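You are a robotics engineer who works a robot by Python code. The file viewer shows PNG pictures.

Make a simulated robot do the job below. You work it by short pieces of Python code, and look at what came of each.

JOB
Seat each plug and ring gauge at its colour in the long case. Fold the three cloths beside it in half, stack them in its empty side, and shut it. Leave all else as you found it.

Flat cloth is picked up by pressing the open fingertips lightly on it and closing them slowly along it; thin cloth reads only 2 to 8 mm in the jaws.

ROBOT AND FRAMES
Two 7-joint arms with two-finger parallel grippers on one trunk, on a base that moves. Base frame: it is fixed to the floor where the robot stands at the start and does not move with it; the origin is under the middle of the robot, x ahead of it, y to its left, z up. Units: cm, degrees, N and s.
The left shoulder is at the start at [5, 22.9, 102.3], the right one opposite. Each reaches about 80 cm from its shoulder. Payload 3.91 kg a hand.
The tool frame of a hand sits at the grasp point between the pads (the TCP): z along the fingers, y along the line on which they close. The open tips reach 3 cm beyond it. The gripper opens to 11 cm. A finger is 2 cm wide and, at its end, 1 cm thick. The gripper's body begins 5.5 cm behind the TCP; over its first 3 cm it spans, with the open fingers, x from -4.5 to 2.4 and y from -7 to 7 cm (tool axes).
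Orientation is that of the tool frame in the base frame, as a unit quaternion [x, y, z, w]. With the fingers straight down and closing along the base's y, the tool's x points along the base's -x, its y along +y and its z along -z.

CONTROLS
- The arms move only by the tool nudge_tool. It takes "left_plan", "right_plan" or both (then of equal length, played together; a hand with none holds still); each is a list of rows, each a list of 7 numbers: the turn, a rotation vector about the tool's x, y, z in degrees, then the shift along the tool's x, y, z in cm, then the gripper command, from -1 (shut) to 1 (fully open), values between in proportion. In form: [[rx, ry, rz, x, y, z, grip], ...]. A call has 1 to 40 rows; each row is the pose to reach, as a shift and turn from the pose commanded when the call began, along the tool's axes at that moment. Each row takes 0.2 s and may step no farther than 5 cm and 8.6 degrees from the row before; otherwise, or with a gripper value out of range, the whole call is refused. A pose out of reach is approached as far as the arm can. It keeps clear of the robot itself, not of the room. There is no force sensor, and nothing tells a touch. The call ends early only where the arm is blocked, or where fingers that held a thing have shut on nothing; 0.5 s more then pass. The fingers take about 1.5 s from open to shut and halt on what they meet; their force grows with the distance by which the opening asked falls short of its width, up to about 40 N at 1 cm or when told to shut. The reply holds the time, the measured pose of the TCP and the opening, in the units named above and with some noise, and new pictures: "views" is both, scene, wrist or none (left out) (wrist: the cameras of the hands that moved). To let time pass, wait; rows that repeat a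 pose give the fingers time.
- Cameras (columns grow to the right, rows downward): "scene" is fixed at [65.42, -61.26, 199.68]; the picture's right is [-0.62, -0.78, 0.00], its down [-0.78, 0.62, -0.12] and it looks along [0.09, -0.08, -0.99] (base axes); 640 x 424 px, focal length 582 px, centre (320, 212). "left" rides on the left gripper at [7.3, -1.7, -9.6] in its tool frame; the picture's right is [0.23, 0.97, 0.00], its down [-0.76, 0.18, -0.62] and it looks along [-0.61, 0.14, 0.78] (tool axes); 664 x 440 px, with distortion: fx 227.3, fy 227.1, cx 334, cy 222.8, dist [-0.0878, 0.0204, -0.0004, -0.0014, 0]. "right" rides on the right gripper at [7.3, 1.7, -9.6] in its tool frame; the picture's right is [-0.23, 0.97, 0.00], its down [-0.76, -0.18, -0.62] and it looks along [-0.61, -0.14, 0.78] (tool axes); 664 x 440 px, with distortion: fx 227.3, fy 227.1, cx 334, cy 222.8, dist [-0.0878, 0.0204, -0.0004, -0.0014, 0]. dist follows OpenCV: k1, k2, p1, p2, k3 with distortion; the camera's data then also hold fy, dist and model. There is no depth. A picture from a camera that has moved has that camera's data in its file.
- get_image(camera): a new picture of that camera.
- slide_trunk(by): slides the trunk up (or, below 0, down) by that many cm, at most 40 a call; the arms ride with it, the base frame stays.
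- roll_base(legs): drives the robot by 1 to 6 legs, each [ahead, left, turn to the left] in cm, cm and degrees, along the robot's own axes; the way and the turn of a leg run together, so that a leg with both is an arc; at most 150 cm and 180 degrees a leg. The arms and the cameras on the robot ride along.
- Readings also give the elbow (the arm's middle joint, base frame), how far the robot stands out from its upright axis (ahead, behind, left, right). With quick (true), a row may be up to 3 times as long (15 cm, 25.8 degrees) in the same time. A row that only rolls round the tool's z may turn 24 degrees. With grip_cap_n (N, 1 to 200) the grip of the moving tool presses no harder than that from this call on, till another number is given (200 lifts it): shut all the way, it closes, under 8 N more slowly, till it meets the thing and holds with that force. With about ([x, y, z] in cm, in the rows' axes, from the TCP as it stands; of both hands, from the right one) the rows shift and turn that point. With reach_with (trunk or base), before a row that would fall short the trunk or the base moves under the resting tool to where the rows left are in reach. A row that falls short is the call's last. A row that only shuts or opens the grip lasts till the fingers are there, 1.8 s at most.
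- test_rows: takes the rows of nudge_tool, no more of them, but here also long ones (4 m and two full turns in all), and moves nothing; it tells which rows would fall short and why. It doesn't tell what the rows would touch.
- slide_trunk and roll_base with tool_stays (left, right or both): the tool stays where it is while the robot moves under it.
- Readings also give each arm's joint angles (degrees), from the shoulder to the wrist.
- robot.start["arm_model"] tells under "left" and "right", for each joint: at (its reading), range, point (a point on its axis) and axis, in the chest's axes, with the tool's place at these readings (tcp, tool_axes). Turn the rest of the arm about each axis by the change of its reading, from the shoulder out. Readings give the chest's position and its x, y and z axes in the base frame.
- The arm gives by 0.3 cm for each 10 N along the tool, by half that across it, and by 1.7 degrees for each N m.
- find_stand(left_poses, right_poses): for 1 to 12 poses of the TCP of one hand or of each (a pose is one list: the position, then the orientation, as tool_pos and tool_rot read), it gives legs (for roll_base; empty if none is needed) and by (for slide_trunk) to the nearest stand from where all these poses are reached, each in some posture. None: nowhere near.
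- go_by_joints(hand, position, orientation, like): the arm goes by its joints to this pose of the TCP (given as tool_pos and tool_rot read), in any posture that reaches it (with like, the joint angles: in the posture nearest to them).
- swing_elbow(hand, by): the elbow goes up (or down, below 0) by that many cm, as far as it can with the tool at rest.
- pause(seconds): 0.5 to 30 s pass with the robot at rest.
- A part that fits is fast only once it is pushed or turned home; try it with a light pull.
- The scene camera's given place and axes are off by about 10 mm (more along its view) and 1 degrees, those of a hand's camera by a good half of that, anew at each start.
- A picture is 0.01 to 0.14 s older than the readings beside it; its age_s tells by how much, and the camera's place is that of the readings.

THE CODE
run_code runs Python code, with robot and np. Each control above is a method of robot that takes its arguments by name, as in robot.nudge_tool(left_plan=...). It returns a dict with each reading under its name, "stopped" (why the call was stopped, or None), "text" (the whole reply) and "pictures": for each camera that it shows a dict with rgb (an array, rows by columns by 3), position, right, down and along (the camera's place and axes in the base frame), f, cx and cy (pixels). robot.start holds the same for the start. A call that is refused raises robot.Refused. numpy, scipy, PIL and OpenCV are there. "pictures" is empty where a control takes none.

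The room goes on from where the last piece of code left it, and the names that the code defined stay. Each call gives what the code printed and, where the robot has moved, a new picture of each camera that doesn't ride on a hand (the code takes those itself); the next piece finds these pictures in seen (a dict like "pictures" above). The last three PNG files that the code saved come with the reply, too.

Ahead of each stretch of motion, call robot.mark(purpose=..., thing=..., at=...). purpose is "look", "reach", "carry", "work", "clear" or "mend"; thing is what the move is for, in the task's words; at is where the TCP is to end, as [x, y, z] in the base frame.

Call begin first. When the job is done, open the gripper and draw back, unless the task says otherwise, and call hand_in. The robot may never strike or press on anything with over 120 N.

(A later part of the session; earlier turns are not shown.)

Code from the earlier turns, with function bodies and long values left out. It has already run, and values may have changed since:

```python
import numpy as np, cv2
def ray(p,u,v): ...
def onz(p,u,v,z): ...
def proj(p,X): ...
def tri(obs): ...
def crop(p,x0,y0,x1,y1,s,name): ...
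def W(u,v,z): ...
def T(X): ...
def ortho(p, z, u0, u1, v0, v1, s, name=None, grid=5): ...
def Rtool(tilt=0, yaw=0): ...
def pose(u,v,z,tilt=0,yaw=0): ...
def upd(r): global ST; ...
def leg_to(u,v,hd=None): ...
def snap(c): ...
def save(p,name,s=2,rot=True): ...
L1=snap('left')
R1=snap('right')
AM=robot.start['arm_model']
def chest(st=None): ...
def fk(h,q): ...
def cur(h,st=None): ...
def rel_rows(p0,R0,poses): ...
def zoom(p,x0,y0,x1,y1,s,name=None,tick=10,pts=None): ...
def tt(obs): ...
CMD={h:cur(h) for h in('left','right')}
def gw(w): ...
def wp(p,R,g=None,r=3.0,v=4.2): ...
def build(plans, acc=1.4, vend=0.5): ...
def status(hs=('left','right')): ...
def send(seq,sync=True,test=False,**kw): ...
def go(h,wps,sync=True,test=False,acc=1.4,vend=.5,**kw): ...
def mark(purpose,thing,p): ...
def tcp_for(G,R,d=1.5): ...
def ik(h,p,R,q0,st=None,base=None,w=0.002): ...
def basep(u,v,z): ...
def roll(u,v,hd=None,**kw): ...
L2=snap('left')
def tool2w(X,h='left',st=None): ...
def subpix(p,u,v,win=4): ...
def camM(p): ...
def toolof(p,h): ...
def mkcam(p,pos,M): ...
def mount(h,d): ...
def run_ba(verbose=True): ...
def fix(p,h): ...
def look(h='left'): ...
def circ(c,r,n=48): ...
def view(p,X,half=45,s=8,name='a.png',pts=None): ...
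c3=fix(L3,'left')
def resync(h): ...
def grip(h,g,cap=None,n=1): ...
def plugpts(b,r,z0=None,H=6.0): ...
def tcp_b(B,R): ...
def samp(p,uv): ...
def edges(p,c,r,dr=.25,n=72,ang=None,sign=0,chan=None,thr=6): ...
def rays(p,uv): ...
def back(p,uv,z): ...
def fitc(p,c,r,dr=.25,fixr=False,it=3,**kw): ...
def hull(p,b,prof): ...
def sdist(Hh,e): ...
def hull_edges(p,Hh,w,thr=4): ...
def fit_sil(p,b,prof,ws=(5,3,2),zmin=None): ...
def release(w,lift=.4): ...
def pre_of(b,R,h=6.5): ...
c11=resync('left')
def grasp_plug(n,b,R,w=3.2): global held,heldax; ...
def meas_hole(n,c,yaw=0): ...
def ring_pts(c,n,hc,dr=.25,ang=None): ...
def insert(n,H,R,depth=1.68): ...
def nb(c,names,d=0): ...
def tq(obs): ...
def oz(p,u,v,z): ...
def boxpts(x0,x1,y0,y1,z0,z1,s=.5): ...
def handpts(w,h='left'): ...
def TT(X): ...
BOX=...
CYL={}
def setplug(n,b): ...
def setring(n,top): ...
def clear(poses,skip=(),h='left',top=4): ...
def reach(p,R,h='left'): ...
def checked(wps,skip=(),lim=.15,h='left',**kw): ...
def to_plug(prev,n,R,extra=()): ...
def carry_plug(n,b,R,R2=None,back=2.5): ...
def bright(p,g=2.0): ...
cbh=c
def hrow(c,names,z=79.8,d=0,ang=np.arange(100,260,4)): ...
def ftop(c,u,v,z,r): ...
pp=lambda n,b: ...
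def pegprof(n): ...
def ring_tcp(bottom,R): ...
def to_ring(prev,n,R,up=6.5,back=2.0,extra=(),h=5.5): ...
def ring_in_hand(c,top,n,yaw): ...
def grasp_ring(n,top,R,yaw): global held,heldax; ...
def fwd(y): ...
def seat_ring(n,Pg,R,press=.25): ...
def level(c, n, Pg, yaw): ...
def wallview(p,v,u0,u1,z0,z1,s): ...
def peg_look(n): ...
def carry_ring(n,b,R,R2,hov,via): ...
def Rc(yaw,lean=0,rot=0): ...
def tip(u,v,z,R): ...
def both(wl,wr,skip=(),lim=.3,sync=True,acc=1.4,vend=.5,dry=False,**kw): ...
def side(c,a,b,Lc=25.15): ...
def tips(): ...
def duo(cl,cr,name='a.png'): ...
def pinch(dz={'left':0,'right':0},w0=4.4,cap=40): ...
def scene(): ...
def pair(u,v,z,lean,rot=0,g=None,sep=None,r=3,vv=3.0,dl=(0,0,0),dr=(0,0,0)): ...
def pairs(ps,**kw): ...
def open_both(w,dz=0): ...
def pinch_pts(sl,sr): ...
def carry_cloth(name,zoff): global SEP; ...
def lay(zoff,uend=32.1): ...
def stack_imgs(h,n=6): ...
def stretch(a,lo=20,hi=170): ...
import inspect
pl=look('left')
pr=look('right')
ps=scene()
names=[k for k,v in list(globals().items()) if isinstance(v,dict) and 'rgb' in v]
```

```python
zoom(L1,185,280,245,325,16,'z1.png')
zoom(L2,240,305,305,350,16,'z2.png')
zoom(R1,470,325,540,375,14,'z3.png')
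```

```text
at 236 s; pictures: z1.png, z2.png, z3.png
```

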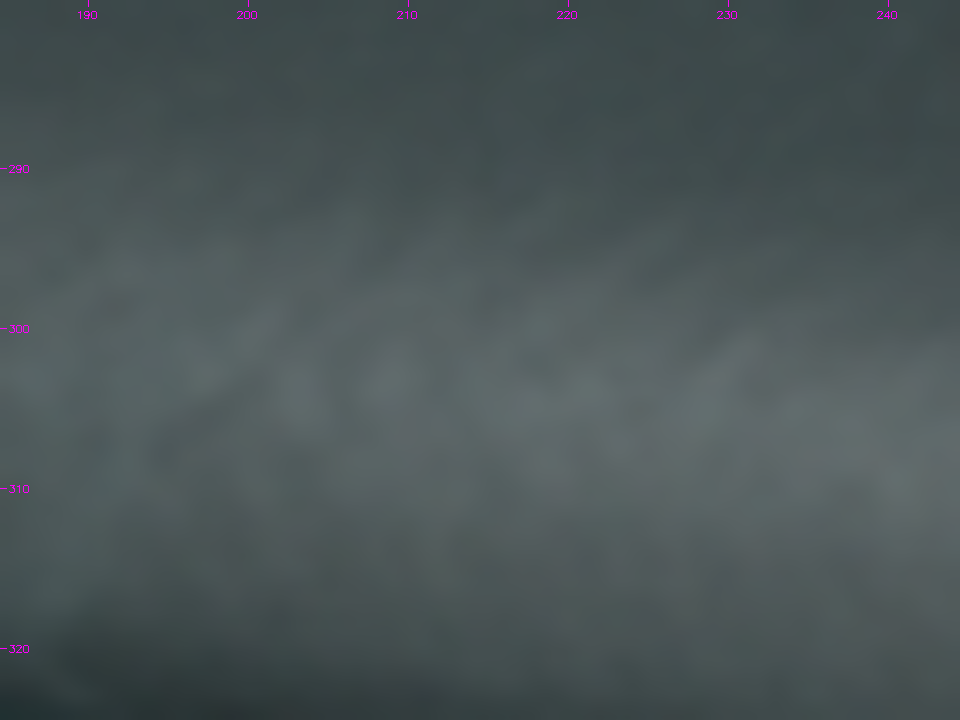

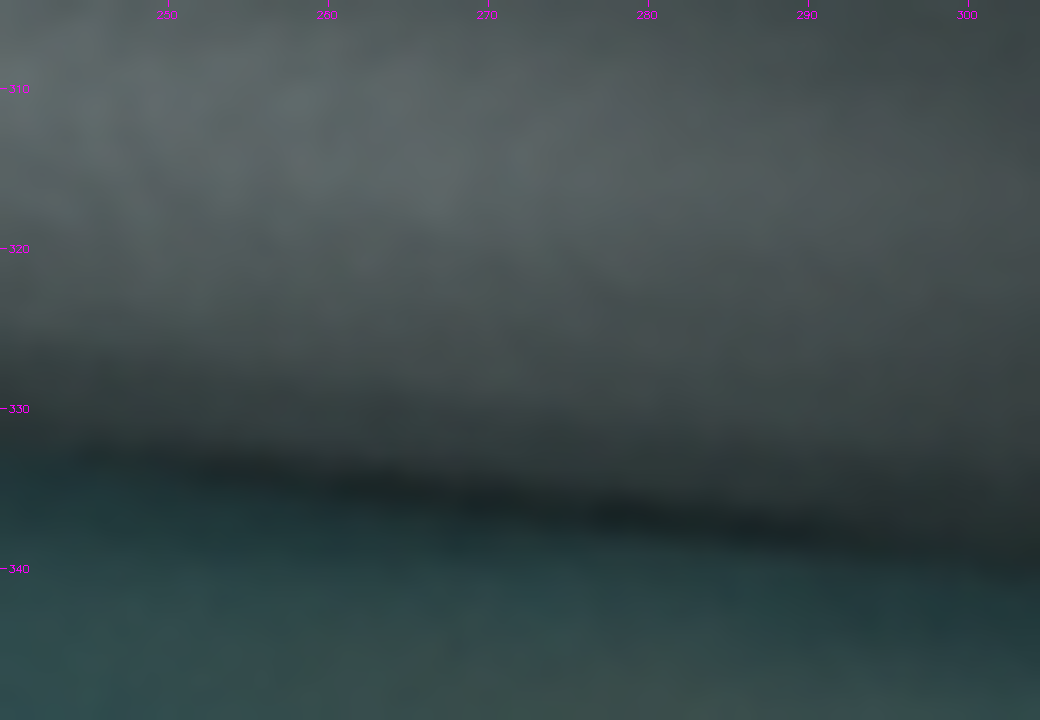

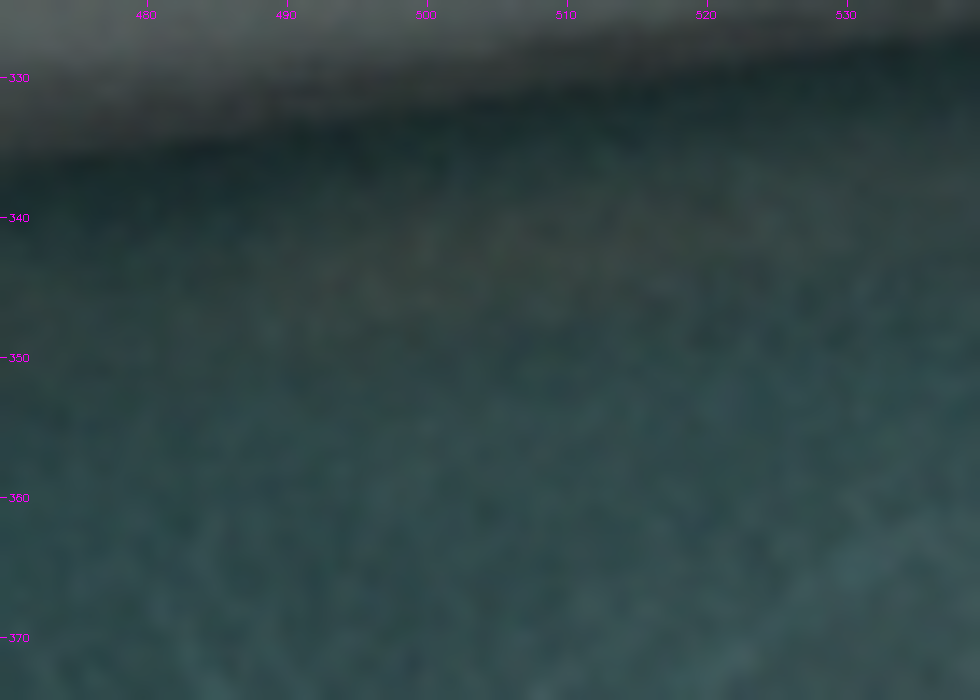

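```python
zoom(c11,55,345,125,400,14,'z4.png')
zoom(cbh,110,390,230,440,9,'z5.png')
zoom(c3,100,350,160,400,16,'z6.png')
```

```text
at 236 s; pictures: z4.png, z5.png, z6.png
```

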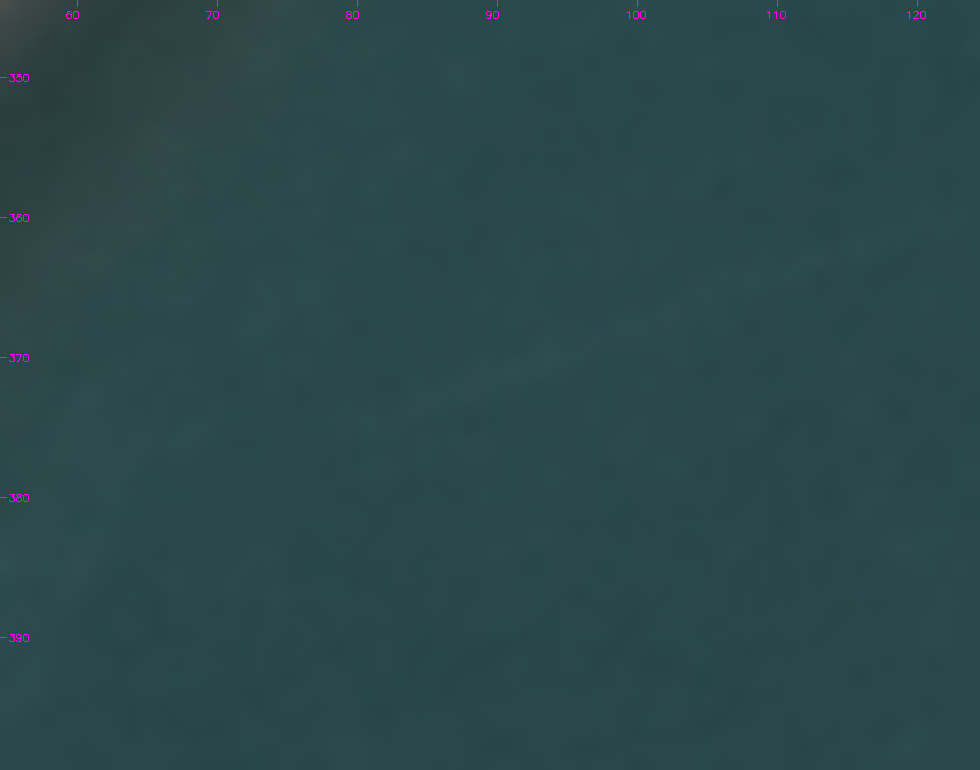

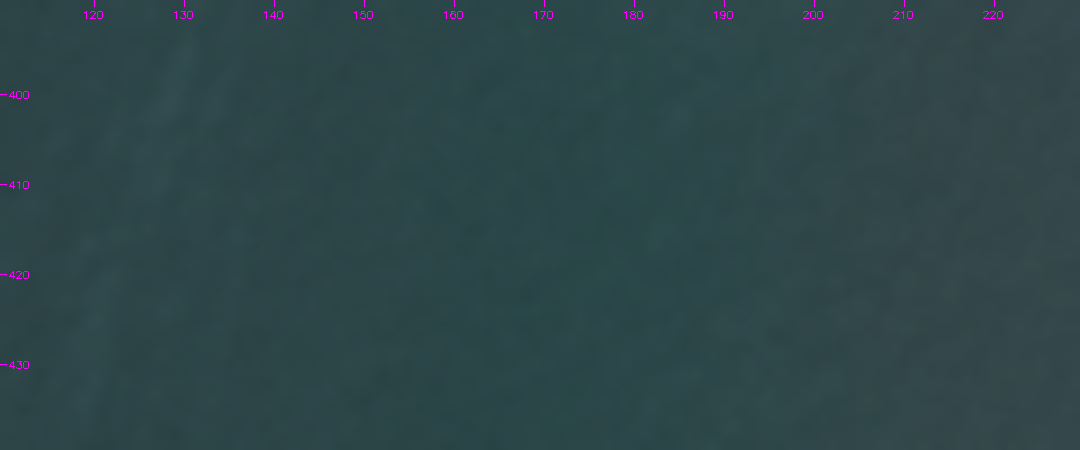

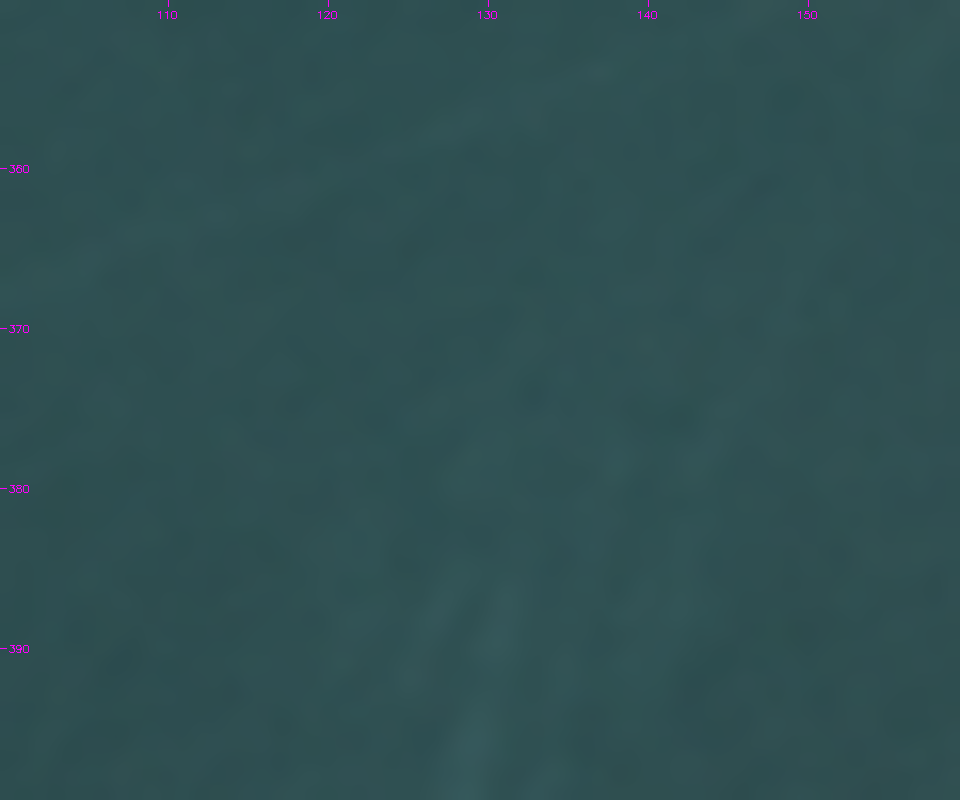

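```python
print({k:AM['left'][k] for k in ('range','at')})
c,A=chest(); print('shoulder',T(c+A@np.array(AM['left']['point'][1])).round(1))
for lean in (20,25,30,35):
    R=Rc(-90,lean,0);p=tip(48,32.3,100.3,R)
    print(lean,reach(p,R),clear([(p,R,gw(2.0))],skip=('lidtop','lidback')))
    r=robot.test_rows(left_plan=rel_rows(*CMD['left'],[(p,R,0)]));print(r['text'])
for lean in (70,80):
    R=Rc(-90,lean,0);p=tip(27.3,32.3,83,R)
    print(lean,reach(p,R),clear([(p,R,gw(1.5))]))
    r=robot.test_rows(left_plan=rel_rows(*CMD['left'],[(p,R,0)]));print(r['text'])
```

```text
{'range': [[-66.0, 170.0], [-23.0, 147.0], [-147.0, 147.0], [2.0, 144.0], [-164.0, 164.0], [-115.0, 115.0], [-172.0, 172.0]], 'at': [140.92, 10.93, -108.44, 72.06, 139.21, -100.54, 56.89]}
shoulder [-17.3  49.5 102.3]
20 63.1 [('body/wallB', 1.24), ('finger/wallB', 1.72), ('wrist/wallB', 4.59), ('cam/wallB', 7.28)]
left hand would fall short: row 1 (row 1: the arm is stretched; short by 2.7 cm and 1.0 degrees; the last pose is in reach with the trunk moved by 10.0 cm; with reach_with the robot looks for a place from which the rows are in reach)
25 61.3 [('finger/wallB', 1.79), ('body/wallB', 2.12), ('wrist/wallB', 5.99), ('cam/wallB', 8.19)]
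every row is in reach
30 59.5 [('finger/wallB', 1.87), ('body/wallB', 3.0), ('wrist/wallB', 7.38), ('cam/wallB', 9.08)]
every row is in reach
35 57.7 [('finger/wallB', 1.96), ('body/wallB', 3.89), ('wrist/wallB', 8.73), ('cam/wallB', 9.92)]
every row is in reach
70 31.7 [('finger/front', 0.94), ('finger/div', 1.14), ('finger/insert', 2.78), ('body/table', 3.14)]
every row is in reach
80 32.5 [('finger/front', 0.79), ('finger/div', 0.95), ('body/table', 1.46), ('finger/insert', 2.49)]
every row is in reach
at 236 s; pictures: scene
```

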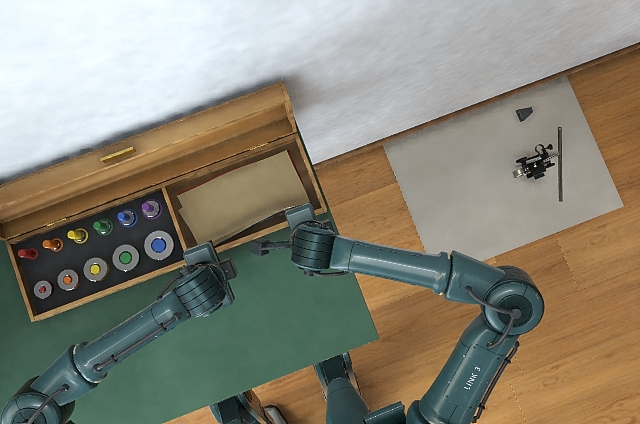

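```python
BOX['tab']=(47.7,48.6,28.8,35.8,99.7,102.2)
R1_=Rc(-90,20,0);R2_=Rc(-90,27,0)
wl=[wp(tip(34,29.5,102.5,R1_),R1_,gw(2.6),r=6),wp(tip(45.6,32.3,105.0,R2_),R2_,gw(2.6))]
Rr_=CMD['right'][1]
wr=[wp(tip(17,2,93,Rr_),Rr_,0.4,r=6),wp(tip(9,-2,95,Rr_),Rr_,1)]
mark('reach','lid of the long case',wl[-1]['p'])
r=both(wl,wr,lim=1.0)
status()
t1=look('left'); save(t1,'l.png')
```

```text
left 9 clear [('finger/tab', 3.52), ('finger/wallB', 3.95), ('finger/lidtop', 4.81)]
right 9 clear [('finger/front', 9.03), ('finger/rightw', 9.92), ('finger/table', 12.23)]
left tcp [ 44.25  32.19 107.66] zax [ 0.453  0.001 -0.891] yax [ 0.891 -0.006  0.453] w 2.64 elbow [ 11.  46. 114.] q [112.2, -2.3, -87.6, 29.8, 85.4, -87.2, -58.4]
right tcp [ 8.56 -2.08 98.  ] zax [ 0.208  0.004 -0.978] yax [ 0.978 -0.007  0.208] w 10.99 elbow [-11. -26. 108.] q [138.7, 78.2, -106.5, 135.7, -70.8, 98.2, -31.6]
t 238.3 base [-22.2  26.7   0. ] -17.0 chest z 102.3 out [70.0, 30.0, 30.0, 59.0] stopped None
at 238 s; pictures: scene, l.png
```

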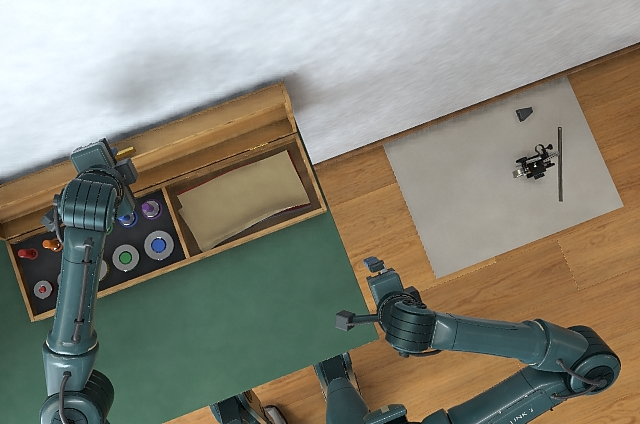

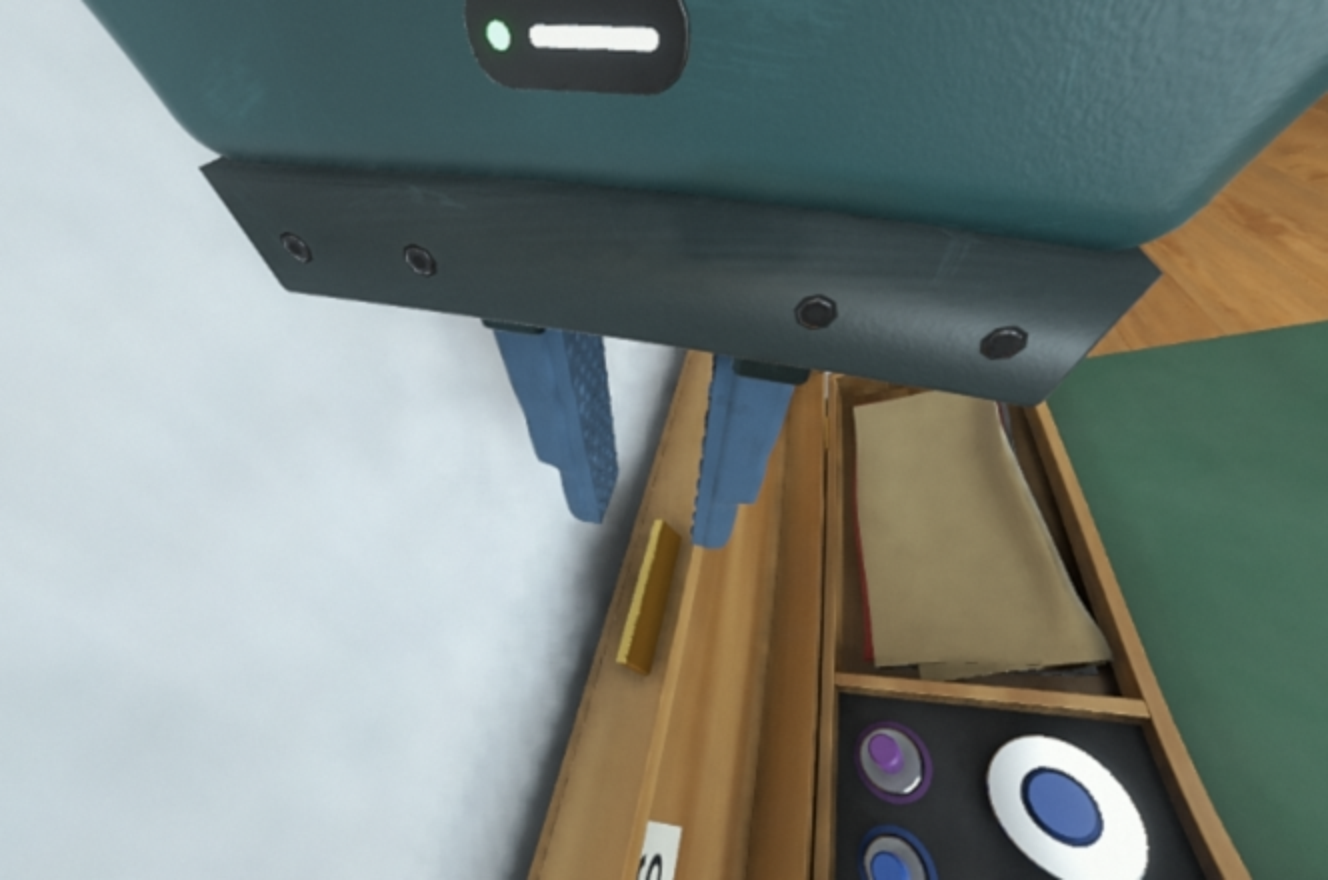

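```python
pp=dict(t1);pp['rgb']=np.ascontiguousarray(t1['rgb'][::-1,::-1])
zoom(pp,290,245,370,350,10,'z1.png')
zoom(pp,400,180,600,370,6,'z2.png')
ortho(t1,79.9,26,47,-1,33,30,'o_l.png');
```

```text
at 238 s; pictures: z1.png, z2.png, o_l.png
```

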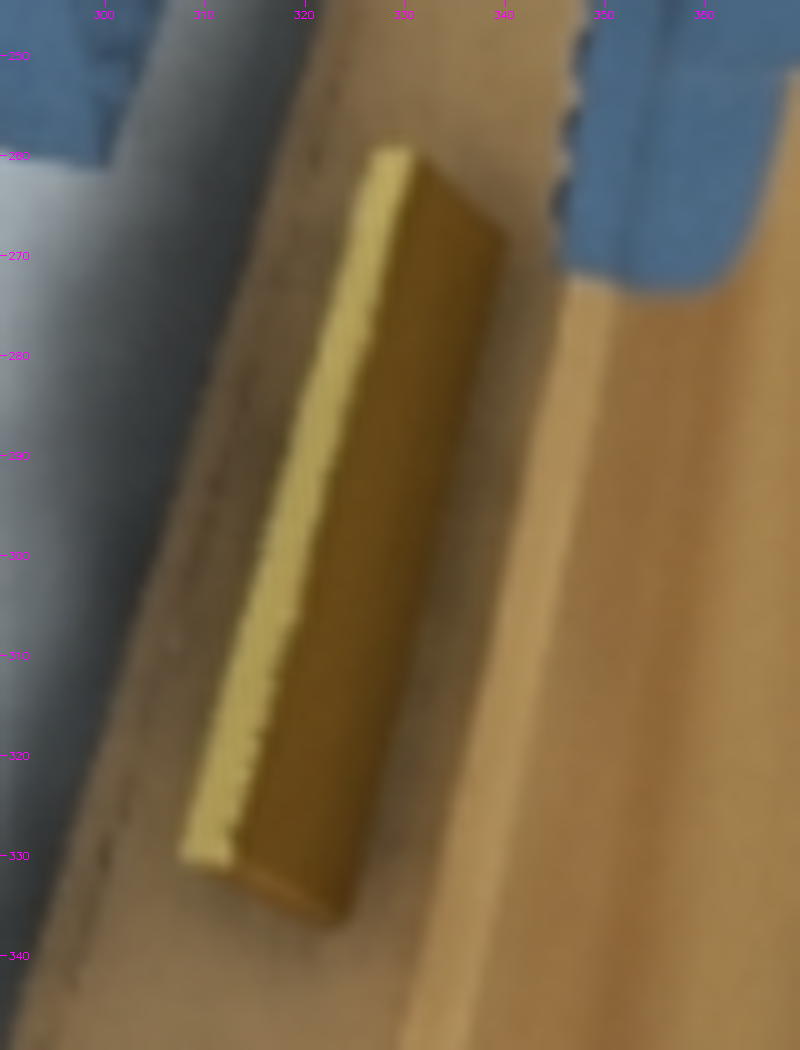

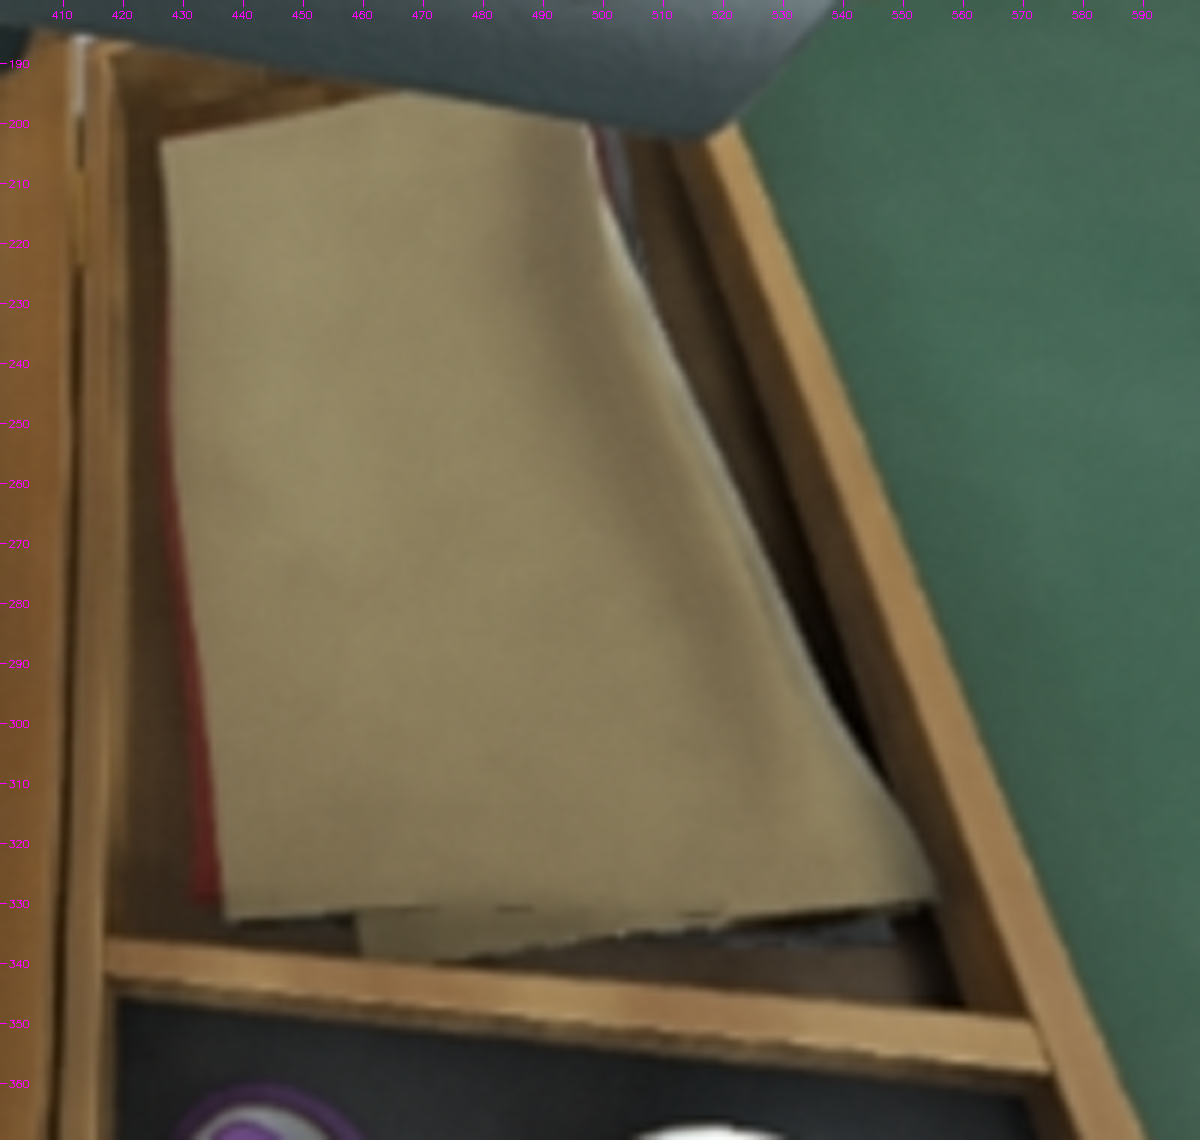

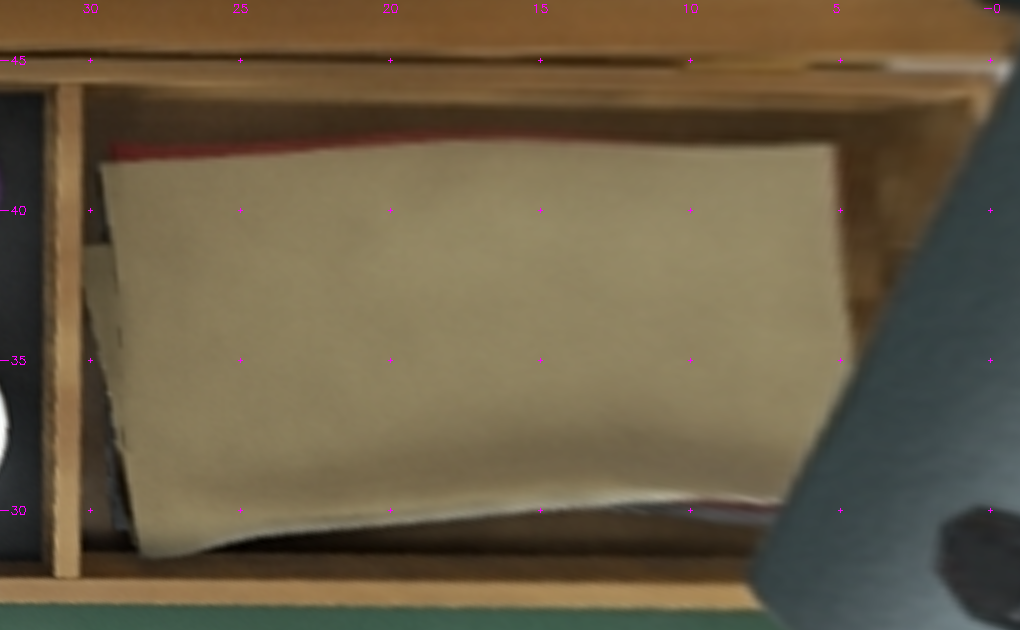

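```python
def o(x,y): return (663-x,439-y)
obs={'topR':(o(331,259.6),(133,149)),'topL':(o(312.8,331.2),(100.7,161)),'baseR':(o(340.5,268.3),(135.8,150.8)),'baseL':(o(324.2,336.7),(104.3,162.6)),
 'tbR':(o(327,259.4),(131.8,145.8)),'tbL':(o(307.4,330.3),(99.3,157.7))}
for k,(a,b) in obs.items():
    X,e=tri([(t1,*a),(ps,*b)]);print(k,T(X).round(2),e)
print('cam',T(np.array(t1['position'])).round(2))
# hand camera alone: tab 6 long?
for z in (99,99.5,100,100.5,101,101.5,102):
    print(z,[T(onz(t1,*obs[k][0],z)).round(2)[:2].tolist() for k in ('topR','topL','baseR','baseL')],'rim',T(onz(t1,*o(346,273),z)).round(2)[:2],T(onz(t1,*o(329.5,349),z)).round(2)[:2])
# hinge line
for z in (81.3,81.7,82.1):
    print(z,[T(onz(t1,*o(x,y),z)).round(2)[:2].tolist() for x,y in ((412.5,230),(411,300),(409,360))],'front outer',[T(onz(t1,*o(x,y),z)).round(2)[:2].tolist() for x,y in ((523,201),(591,368))],
      'scene',T(onz(ps,258,146.6,z)).round(2)[:2],T(onz(ps,57,222.3,z)).round(2)[:2])
```

```text
topR [48.38 29.39 99.62] [0.04, 0.04]
topL [48.57 35.5  99.32] [0.09, 0.09]
baseR [48.32 29.36 97.92] [0.08, 0.08]
baseL [48.58 35.45 97.54] [0.02, 0.02]
tbR [48.91 29.35 99.61] [0.05, 0.05]
tbL [49.17 35.51 99.27] [0.02, 0.02]
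cam [ 38.47  38.96 115.28]
99 [[48.82, 29.01], [48.86, 35.47], [47.62, 29.95], [47.76, 35.74]] rim [46.99 30.42] [47.11 36.52]
99.5 [[48.5, 29.31], [48.54, 35.58], [47.34, 30.22], [47.47, 35.84]] rim [46.73 30.68] [46.84 36.59]
100 [[48.18, 29.62], [48.22, 35.68], [47.06, 30.5], [47.19, 35.94]] rim [46.47 30.94] [46.58 36.67]
100.5 [[47.86, 29.93], [47.9, 35.79], [46.78, 30.78], [46.9, 36.04]] rim [46.21 31.2 ] [46.31 36.74]
101 [[47.55, 30.23], [47.59, 35.9], [46.5, 31.05], [46.62, 36.14]] rim [45.95 31.47] [46.05 36.82]
101.5 [[47.23, 30.54], [47.27, 36.01], [46.22, 31.33], [46.33, 36.24]] rim [45.68 31.73] [45.78 36.89]
102 [[46.91, 30.84], [46.95, 36.11], [45.94, 31.61], [46.04, 36.34]] rim [45.42 31.99] [45.52 36.97]
81.3 [[44.66, 12.76], [44.83, 25.69], [44.91, 33.69]] front outer [[27.11, 9.1], [27.27, 32.16]] scene [45.2   8.98] [45.55 53.01]
81.7 [[44.58, 13.06], [44.76, 25.85], [44.84, 33.75]] front outer [[27.24, 9.46], [27.4, 32.24]] scene [45.1   8.98] [45.45 52.86]
82.1 [[44.51, 13.37], [44.68, 26.0], [44.76, 33.81]] front outer [[27.38, 9.81], [27.54, 32.32]] scene [45.    8.97] [45.35 52.71]
at 238 s; pictures: none, as the robot has not moved
```

```python
Rl=Rc(-90,27,0);a=np.radians(27);n2=np.array([np.cos(a),np.sin(a)])
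F=np.array([49.5,99.45]);w=3.4;C=F-w/2*n2
p=tip(C[0],33.0,C[1],Rl);print(C,reach(p,Rl))
mark('reach','lid of the long case',p)
r=checked([wp(p,Rl,gw(w),v=1.6)],skip=('tab','lidtop','lidback'),lim=.5,acc=.8,sync=False)
status()
t2=look('left'); save(t2,'l.png')
pp=dict(t2);pp['rgb']=np.ascontiguousarray(t2['rgb'][::-1,::-1])
zoom(pp,260,190,400,330,7,'z1.png');
```

```text
[47.98528891 98.67821615] 59.9
clear [('finger/wallB', 1.21), ('body/wallB', 2.48), ('wrist/wallB', 6.56), ('cam/wallB', 8.57)]
left tcp [ 46.64  32.95 101.29] zax [ 0.45  -0.001 -0.893] yax [0.893 0.006 0.45 ] w 3.33 elbow [ 13.  47. 111.] q [105.5, -1.4, -87.8, 30.0, 82.4, -81.4, -58.1]
right tcp [ 8.57 -2.09 97.99] zax [ 0.206  0.003 -0.979] yax [ 0.979 -0.008  0.206] w 10.99 elbow [-11. -26. 108.] q [138.7, 78.2, -106.5, 135.7, -70.8, 98.2, -31.6]
t 239.7 base [-22.2  26.7   0. ] -17.0 chest z 102.31 out [73.0, 30.0, 30.0, 59.0] stopped None
at 240 s; pictures: scene, l.png, z1.png
```

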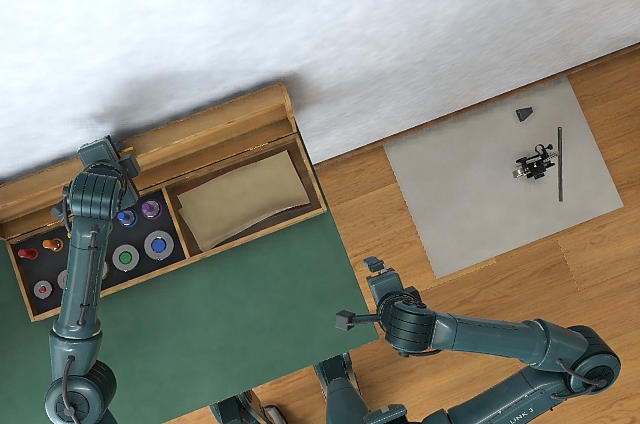

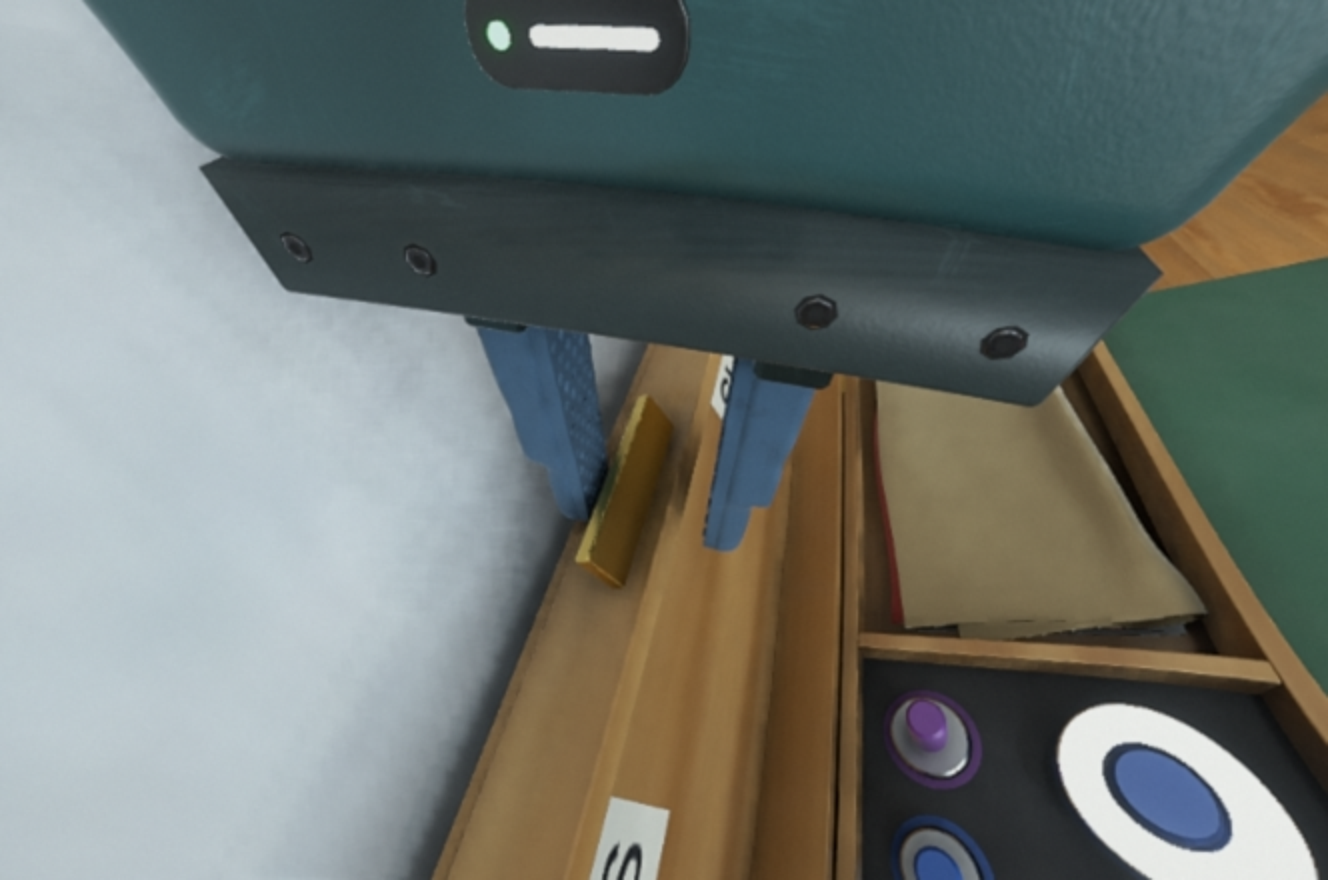

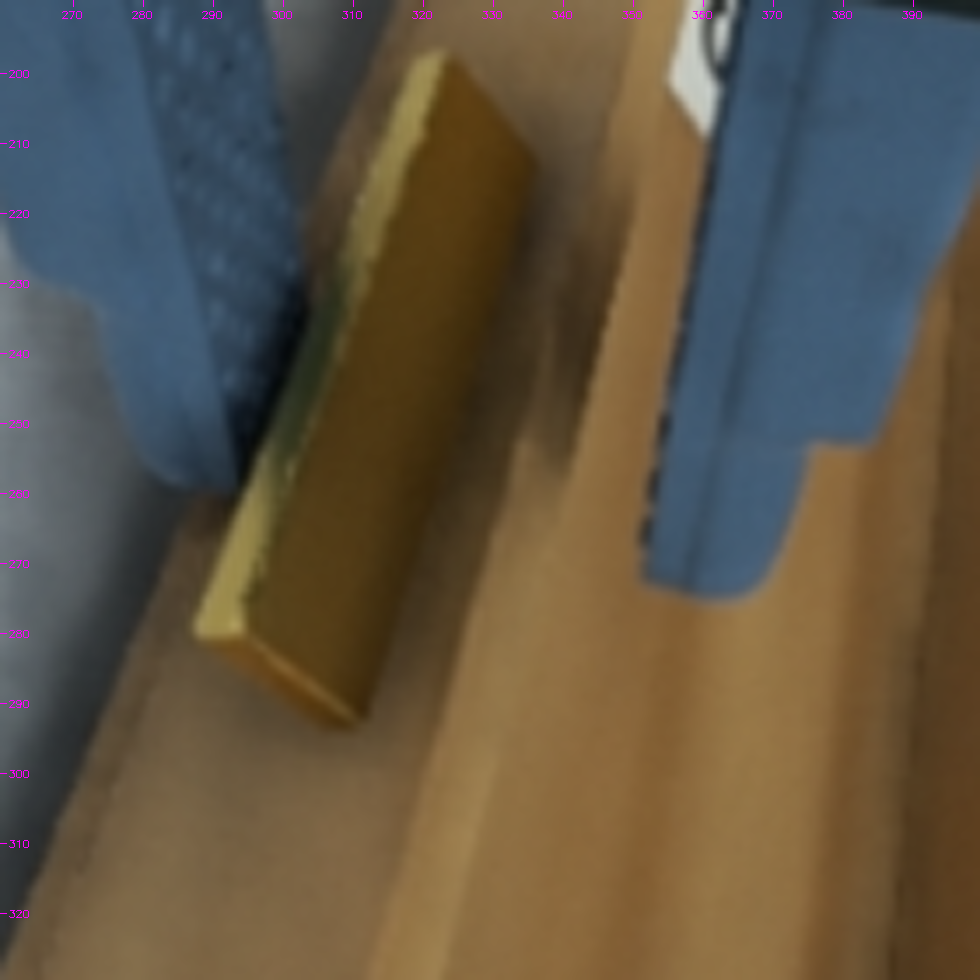

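```python
o2={'topR':o(323.2,196.7),'topL':o(294.3,280.5),'baseR':o(336.3,212.3),'baseL':o(311.5,293.4),'tbR':o(318.2,196.7),'tbL':o(287.2,280.2)}
for k in o2:
    X,e=tri([(t1,*obs[k][0]),(t2,*o2[k])]);print(k,T(X).round(2),e)
for z in (98,98.5,99,99.5,100,100.5,101):
    print(z,[T(onz(t2,*o2[k],z)).round(2)[:2].tolist() for k in ('topR','topL','baseR','baseL')],'rim',T(onz(t2,*o(331,262),z)).round(2)[:2],T(onz(t2,*o(312,329),z)).round(2)[:2])
for z in (81.3,81.7,82.1):
    print(z,[T(onz(t2,*o(x/2,y/2),z)).round(2)[:2].tolist() for x,y in ((843,450),(841,650),(839,850))],'front outer',[T(onz(t2,*o(x/2,y/2),z)).round(2)[:2].tolist() for x,y in ((1101,343),(1326,700))])
# check of finger tips in the picture
pm,Rm=cur('left')
for s in (1,-1):
    x=proj(t2,pm+Rm.apply([1,s*3.33/2,3]))[0];print('tip',np.round([663-x[0],439-x[1]],1),T(pm+Rm.apply([1,s*3.33/2,3])).round(2))
```

```text
topR [ 47.9   29.96 100.54] [0.05, 0.05]
topL [ 47.83  35.82 100.64] [0.01, 0.01]
baseR [47.73 29.89 98.89] [0.04, 0.04]
baseL [47.78 35.76 99.  ] [0.02, 0.02]
tbR [ 48.23  29.98 100.64] [0.04, 0.04]
tbL [ 48.31  35.81 100.6 ] [0.01, 0.01]
98 [[50.13, 26.96], [50.09, 34.58], [48.4, 29.0], [48.51, 35.36]] rim [47.75 33.26] [47.84 37.31]
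98.5 [[49.7, 27.55], [49.66, 34.82], [48.05, 29.5], [48.16, 35.56]] rim [47.43 33.56] [47.52 37.42]
99 [[49.27, 28.14], [49.24, 35.06], [47.7, 29.99], [47.81, 35.76]] rim [47.11 33.86] [47.2  37.54]
99.5 [[48.84, 28.73], [48.81, 35.29], [47.36, 30.49], [47.45, 35.97]] rim [46.8  34.16] [46.88 37.65]
100 [[48.42, 29.32], [48.39, 35.53], [47.01, 30.98], [47.1, 36.17]] rim [46.48 34.46] [46.55 37.76]
100.5 [[47.99, 29.91], [47.96, 35.77], [46.66, 31.48], [46.75, 36.37]] rim [46.16 34.75] [46.23 37.87]
101 [[47.56, 30.5], [47.54, 36.01], [46.31, 31.97], [46.39, 36.57]] rim [45.84 35.05] [45.91 37.98]
81.3 [[44.73, 17.46], [44.92, 31.64], [44.87, 40.51]] front outer [[27.3, 10.2], [27.4, 31.8]]
81.7 [[44.68, 17.78], [44.86, 31.76], [44.81, 40.5]] front outer [[27.5, 10.63], [27.6, 31.92]]
82.1 [[44.62, 18.11], [44.8, 31.88], [44.76, 40.49]] front outer [[27.69, 11.06], [27.79, 32.03]]
tip [293.9 261. ] [49.47 33.96 99.36]
tip [348.2 272.9] [46.5  33.94 97.86]
at 240 s; pictures: none, as the robot has not moved
```

```python
HG=np.array([44.85,81.7]);LL=17.45;VT=33.0
def lidpose(th,lean,w,dr,side='far',H=None):
    H=HG if H is None else H
    t_=np.radians(th);er=np.array([-np.cos(t_),np.sin(t_)]);et=np.array([np.sin(t_),np.cos(t_)])
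    b=np.radians(lean-(90-th));a=np.radians(lean);n=np.array([np.cos(a),np.sin(a)])
    if side=='far':
        P=H+(LL+dr)*er+(1.0+(1.7-dr)*np.tan(b))*et;C=P-w/2*n
    else:
        P=H+(LL+dr)*er+0.55*et;C=P+w/2*n
    R=Rc(-90,lean,0);return tip(C[0],VT,C[1],R),R,gw(w)
ths=[98.2,97,95,92.5,89.5,86.5,83.5,80.5,77.5,74.5,71.5,69,67,65.5]
seq=[]
for th in ths:
    w=np.interp(th,[72,77,83,90,98.2],[1.3,1.55,2.1,2.8,3.3]);dr=np.interp(th,[64,72,77,83,90,98],[.45,.6,.68,.6,.48,.45])
    seq.append(lidpose(th,27,w,dr))
print([T(s[0]+s[1].apply([0,0,3])).round(1).tolist() for s in seq])
print(clear(seq,skip=('tab','lidtop','lidback')))
r=robot.test_rows(left_plan=rel_rows(*CMD['left'],seq));print(r['text']);assert 'short' not in r['text']
mark('work','lid of the long case',seq[-1][0])
r=send({'left':seq},sync=False)
status()
t3=look('left'); save(t3,'l.png')
pp=dict(t3);pp['rgb']=np.ascontiguousarray(t3['rgb'][::-1,::-1])
zoom(pp,260,190,400,330,7,'z1.png');
```

```text
[[47.8, 33.0, 98.4], [47.4, 33.0, 98.5], [46.8, 33.0, 98.7], [46.0, 33.0, 98.9], [45.1, 33.0, 99.0], [44.2, 33.0, 99.2], [43.3, 33.0, 99.3], [42.3, 33.0, 99.3], [41.5, 33.0, 99.3], [40.6, 33.0, 99.1], [39.7, 33.0, 98.9], [38.9, 33.0, 98.6], [38.3, 33.0, 98.4], [37.8, 33.0, 98.2]]
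[('finger/wallB', 1.44), ('body/wallB', 2.67), ('wrist/wallB', 6.75), ('cam/wallB', 8.76)]
every row is in reach
left tcp [ 36.43  32.99 100.74] zax [ 0.457 -0.    -0.889] yax [0.889 0.004 0.457] w 1.39 elbow [ 11.  57. 112.] q [109.3, 18.3, -90.7, 76.5, 83.5, -85.1, -31.3]
right tcp [ 8.57 -2.08 98.  ] zax [ 0.206  0.003 -0.979] yax [ 0.979 -0.008  0.206] w 10.99 elbow [-11. -26. 108.] q [138.7, 78.2, -106.5, 135.7, -70.8, 98.2, -31.6]
t 242.8 base [-22.2  26.7   0. ] -17.0 chest z 102.29 out [61.0, 30.0, 37.0, 59.0] stopped None
at 243 s; pictures: scene, l.png, z1.png
```

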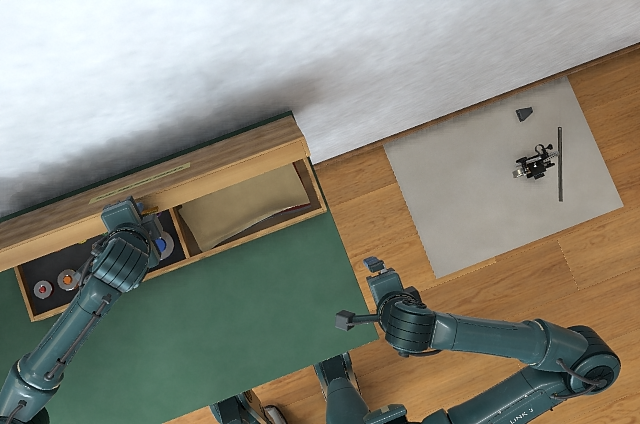

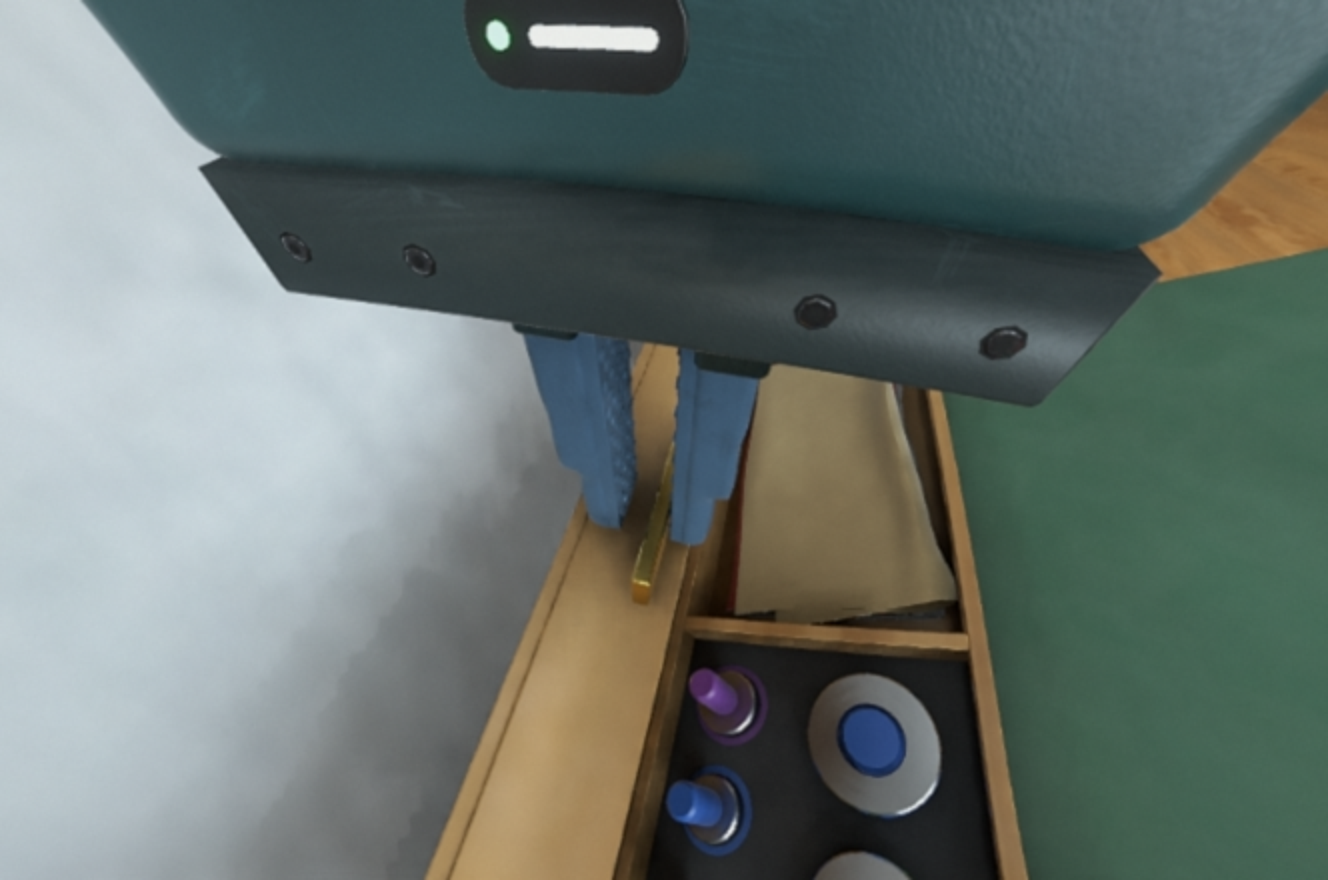

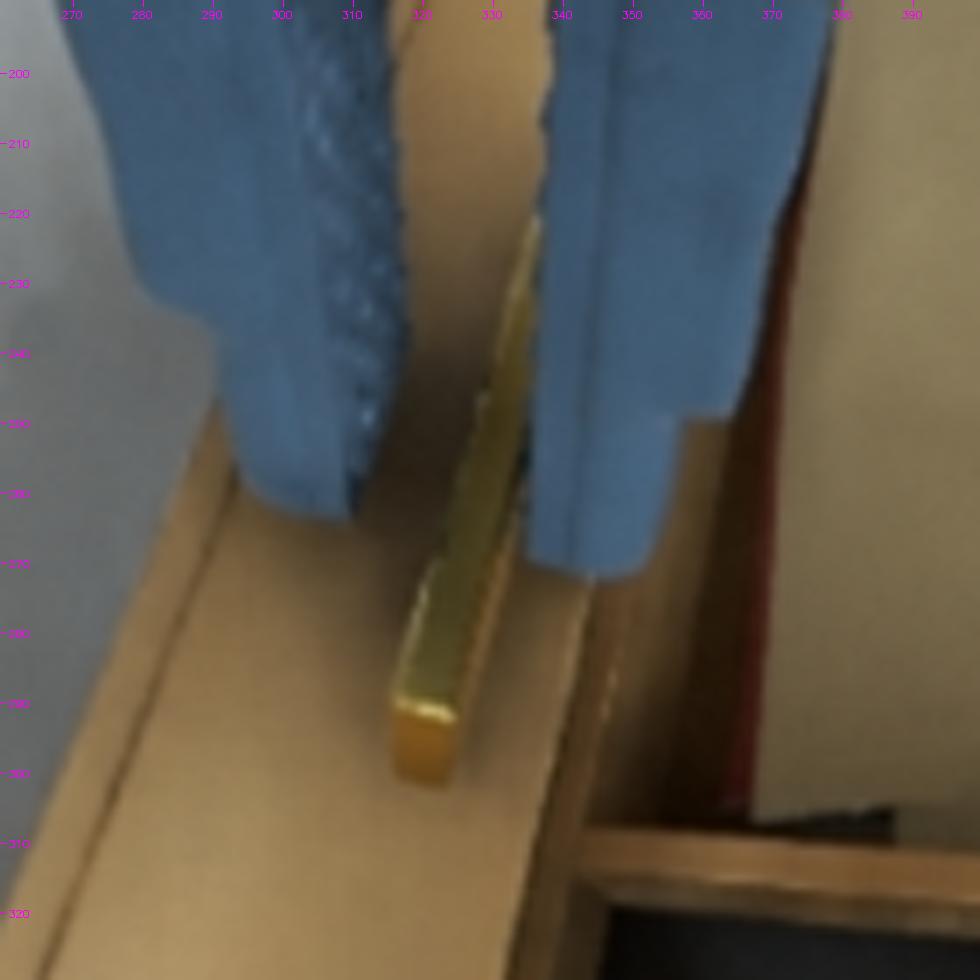

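```python
def onv(p,x,y,v):
    o_,d=ray(p,x,y);a=T(o_);b=T(o_+d)-a;return a+b*(v-a[1])/b[1]
def tool(p,X):
    return p['tR'].inv().apply(W(*X)-p['tp']).round(2)
for vv in (35.6,35.8,36.0):
  for k,xy in dict(topF=(325,291.8),topB=(315.8,290),baseF=(324,302)).items():
    X=onv(t3,*o(*xy),vv);print(vv,k,X.round(2),tool(t3,X),round(float(np.hypot(X[0]-HG[0],X[2]-HG[1])),2))
for z in (81.3,81.7,82.1):
    print(z,'front outer',[T(onz(t3,*o(x/2,y/2),z)).round(2)[:2].tolist() for x,y in ((944,392),(985,635),(1027,878))])
print('plug',T(onz(t3,*o(703/2,683/2),84.35)).round(2),'peg',T(onz(t3,*o(873/2,740/2),81.3)).round(2))
```

```text
35.6 topF [36.87 35.6  98.37] [ 2.68 -0.61  2.27] 18.48
35.6 topB [37.34 35.6  98.55] [ 2.68 -0.1   2.33] 18.45
35.6 baseF [37.72 35.6  96.87] [ 2.68 -0.54  4.  ] 16.76
35.8 topF [36.57 35.8  98.85] [ 2.88 -0.66  1.7 ] 19.05
35.8 topB [37.02 35.8  99.02] [ 2.88 -0.18  1.76] 19.01
35.8 baseF [37.38 35.8  97.42] [ 2.88 -0.59  3.35] 17.4
36.0 topF [36.26 36.   99.33] [ 3.08 -0.71  1.14] 19.61
36.0 topB [36.69 36.   99.49] [ 3.08 -0.26  1.19] 19.57
36.0 baseF [37.03 36.   97.97] [ 3.08 -0.65  2.7 ] 18.05
81.3 front outer [[27.44, 13.58], [27.84, 30.62], [27.91, 39.79]]
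81.7 front outer [[27.48, 13.97], [27.88, 30.76], [27.95, 39.79]]
82.1 front outer [[27.53, 14.35], [27.92, 30.89], [27.99, 39.78]]
plug [41.09 35.05 84.35] peg [33.23 35.97 81.3 ]
at 243 s; pictures: none, as the robot has not moved
```

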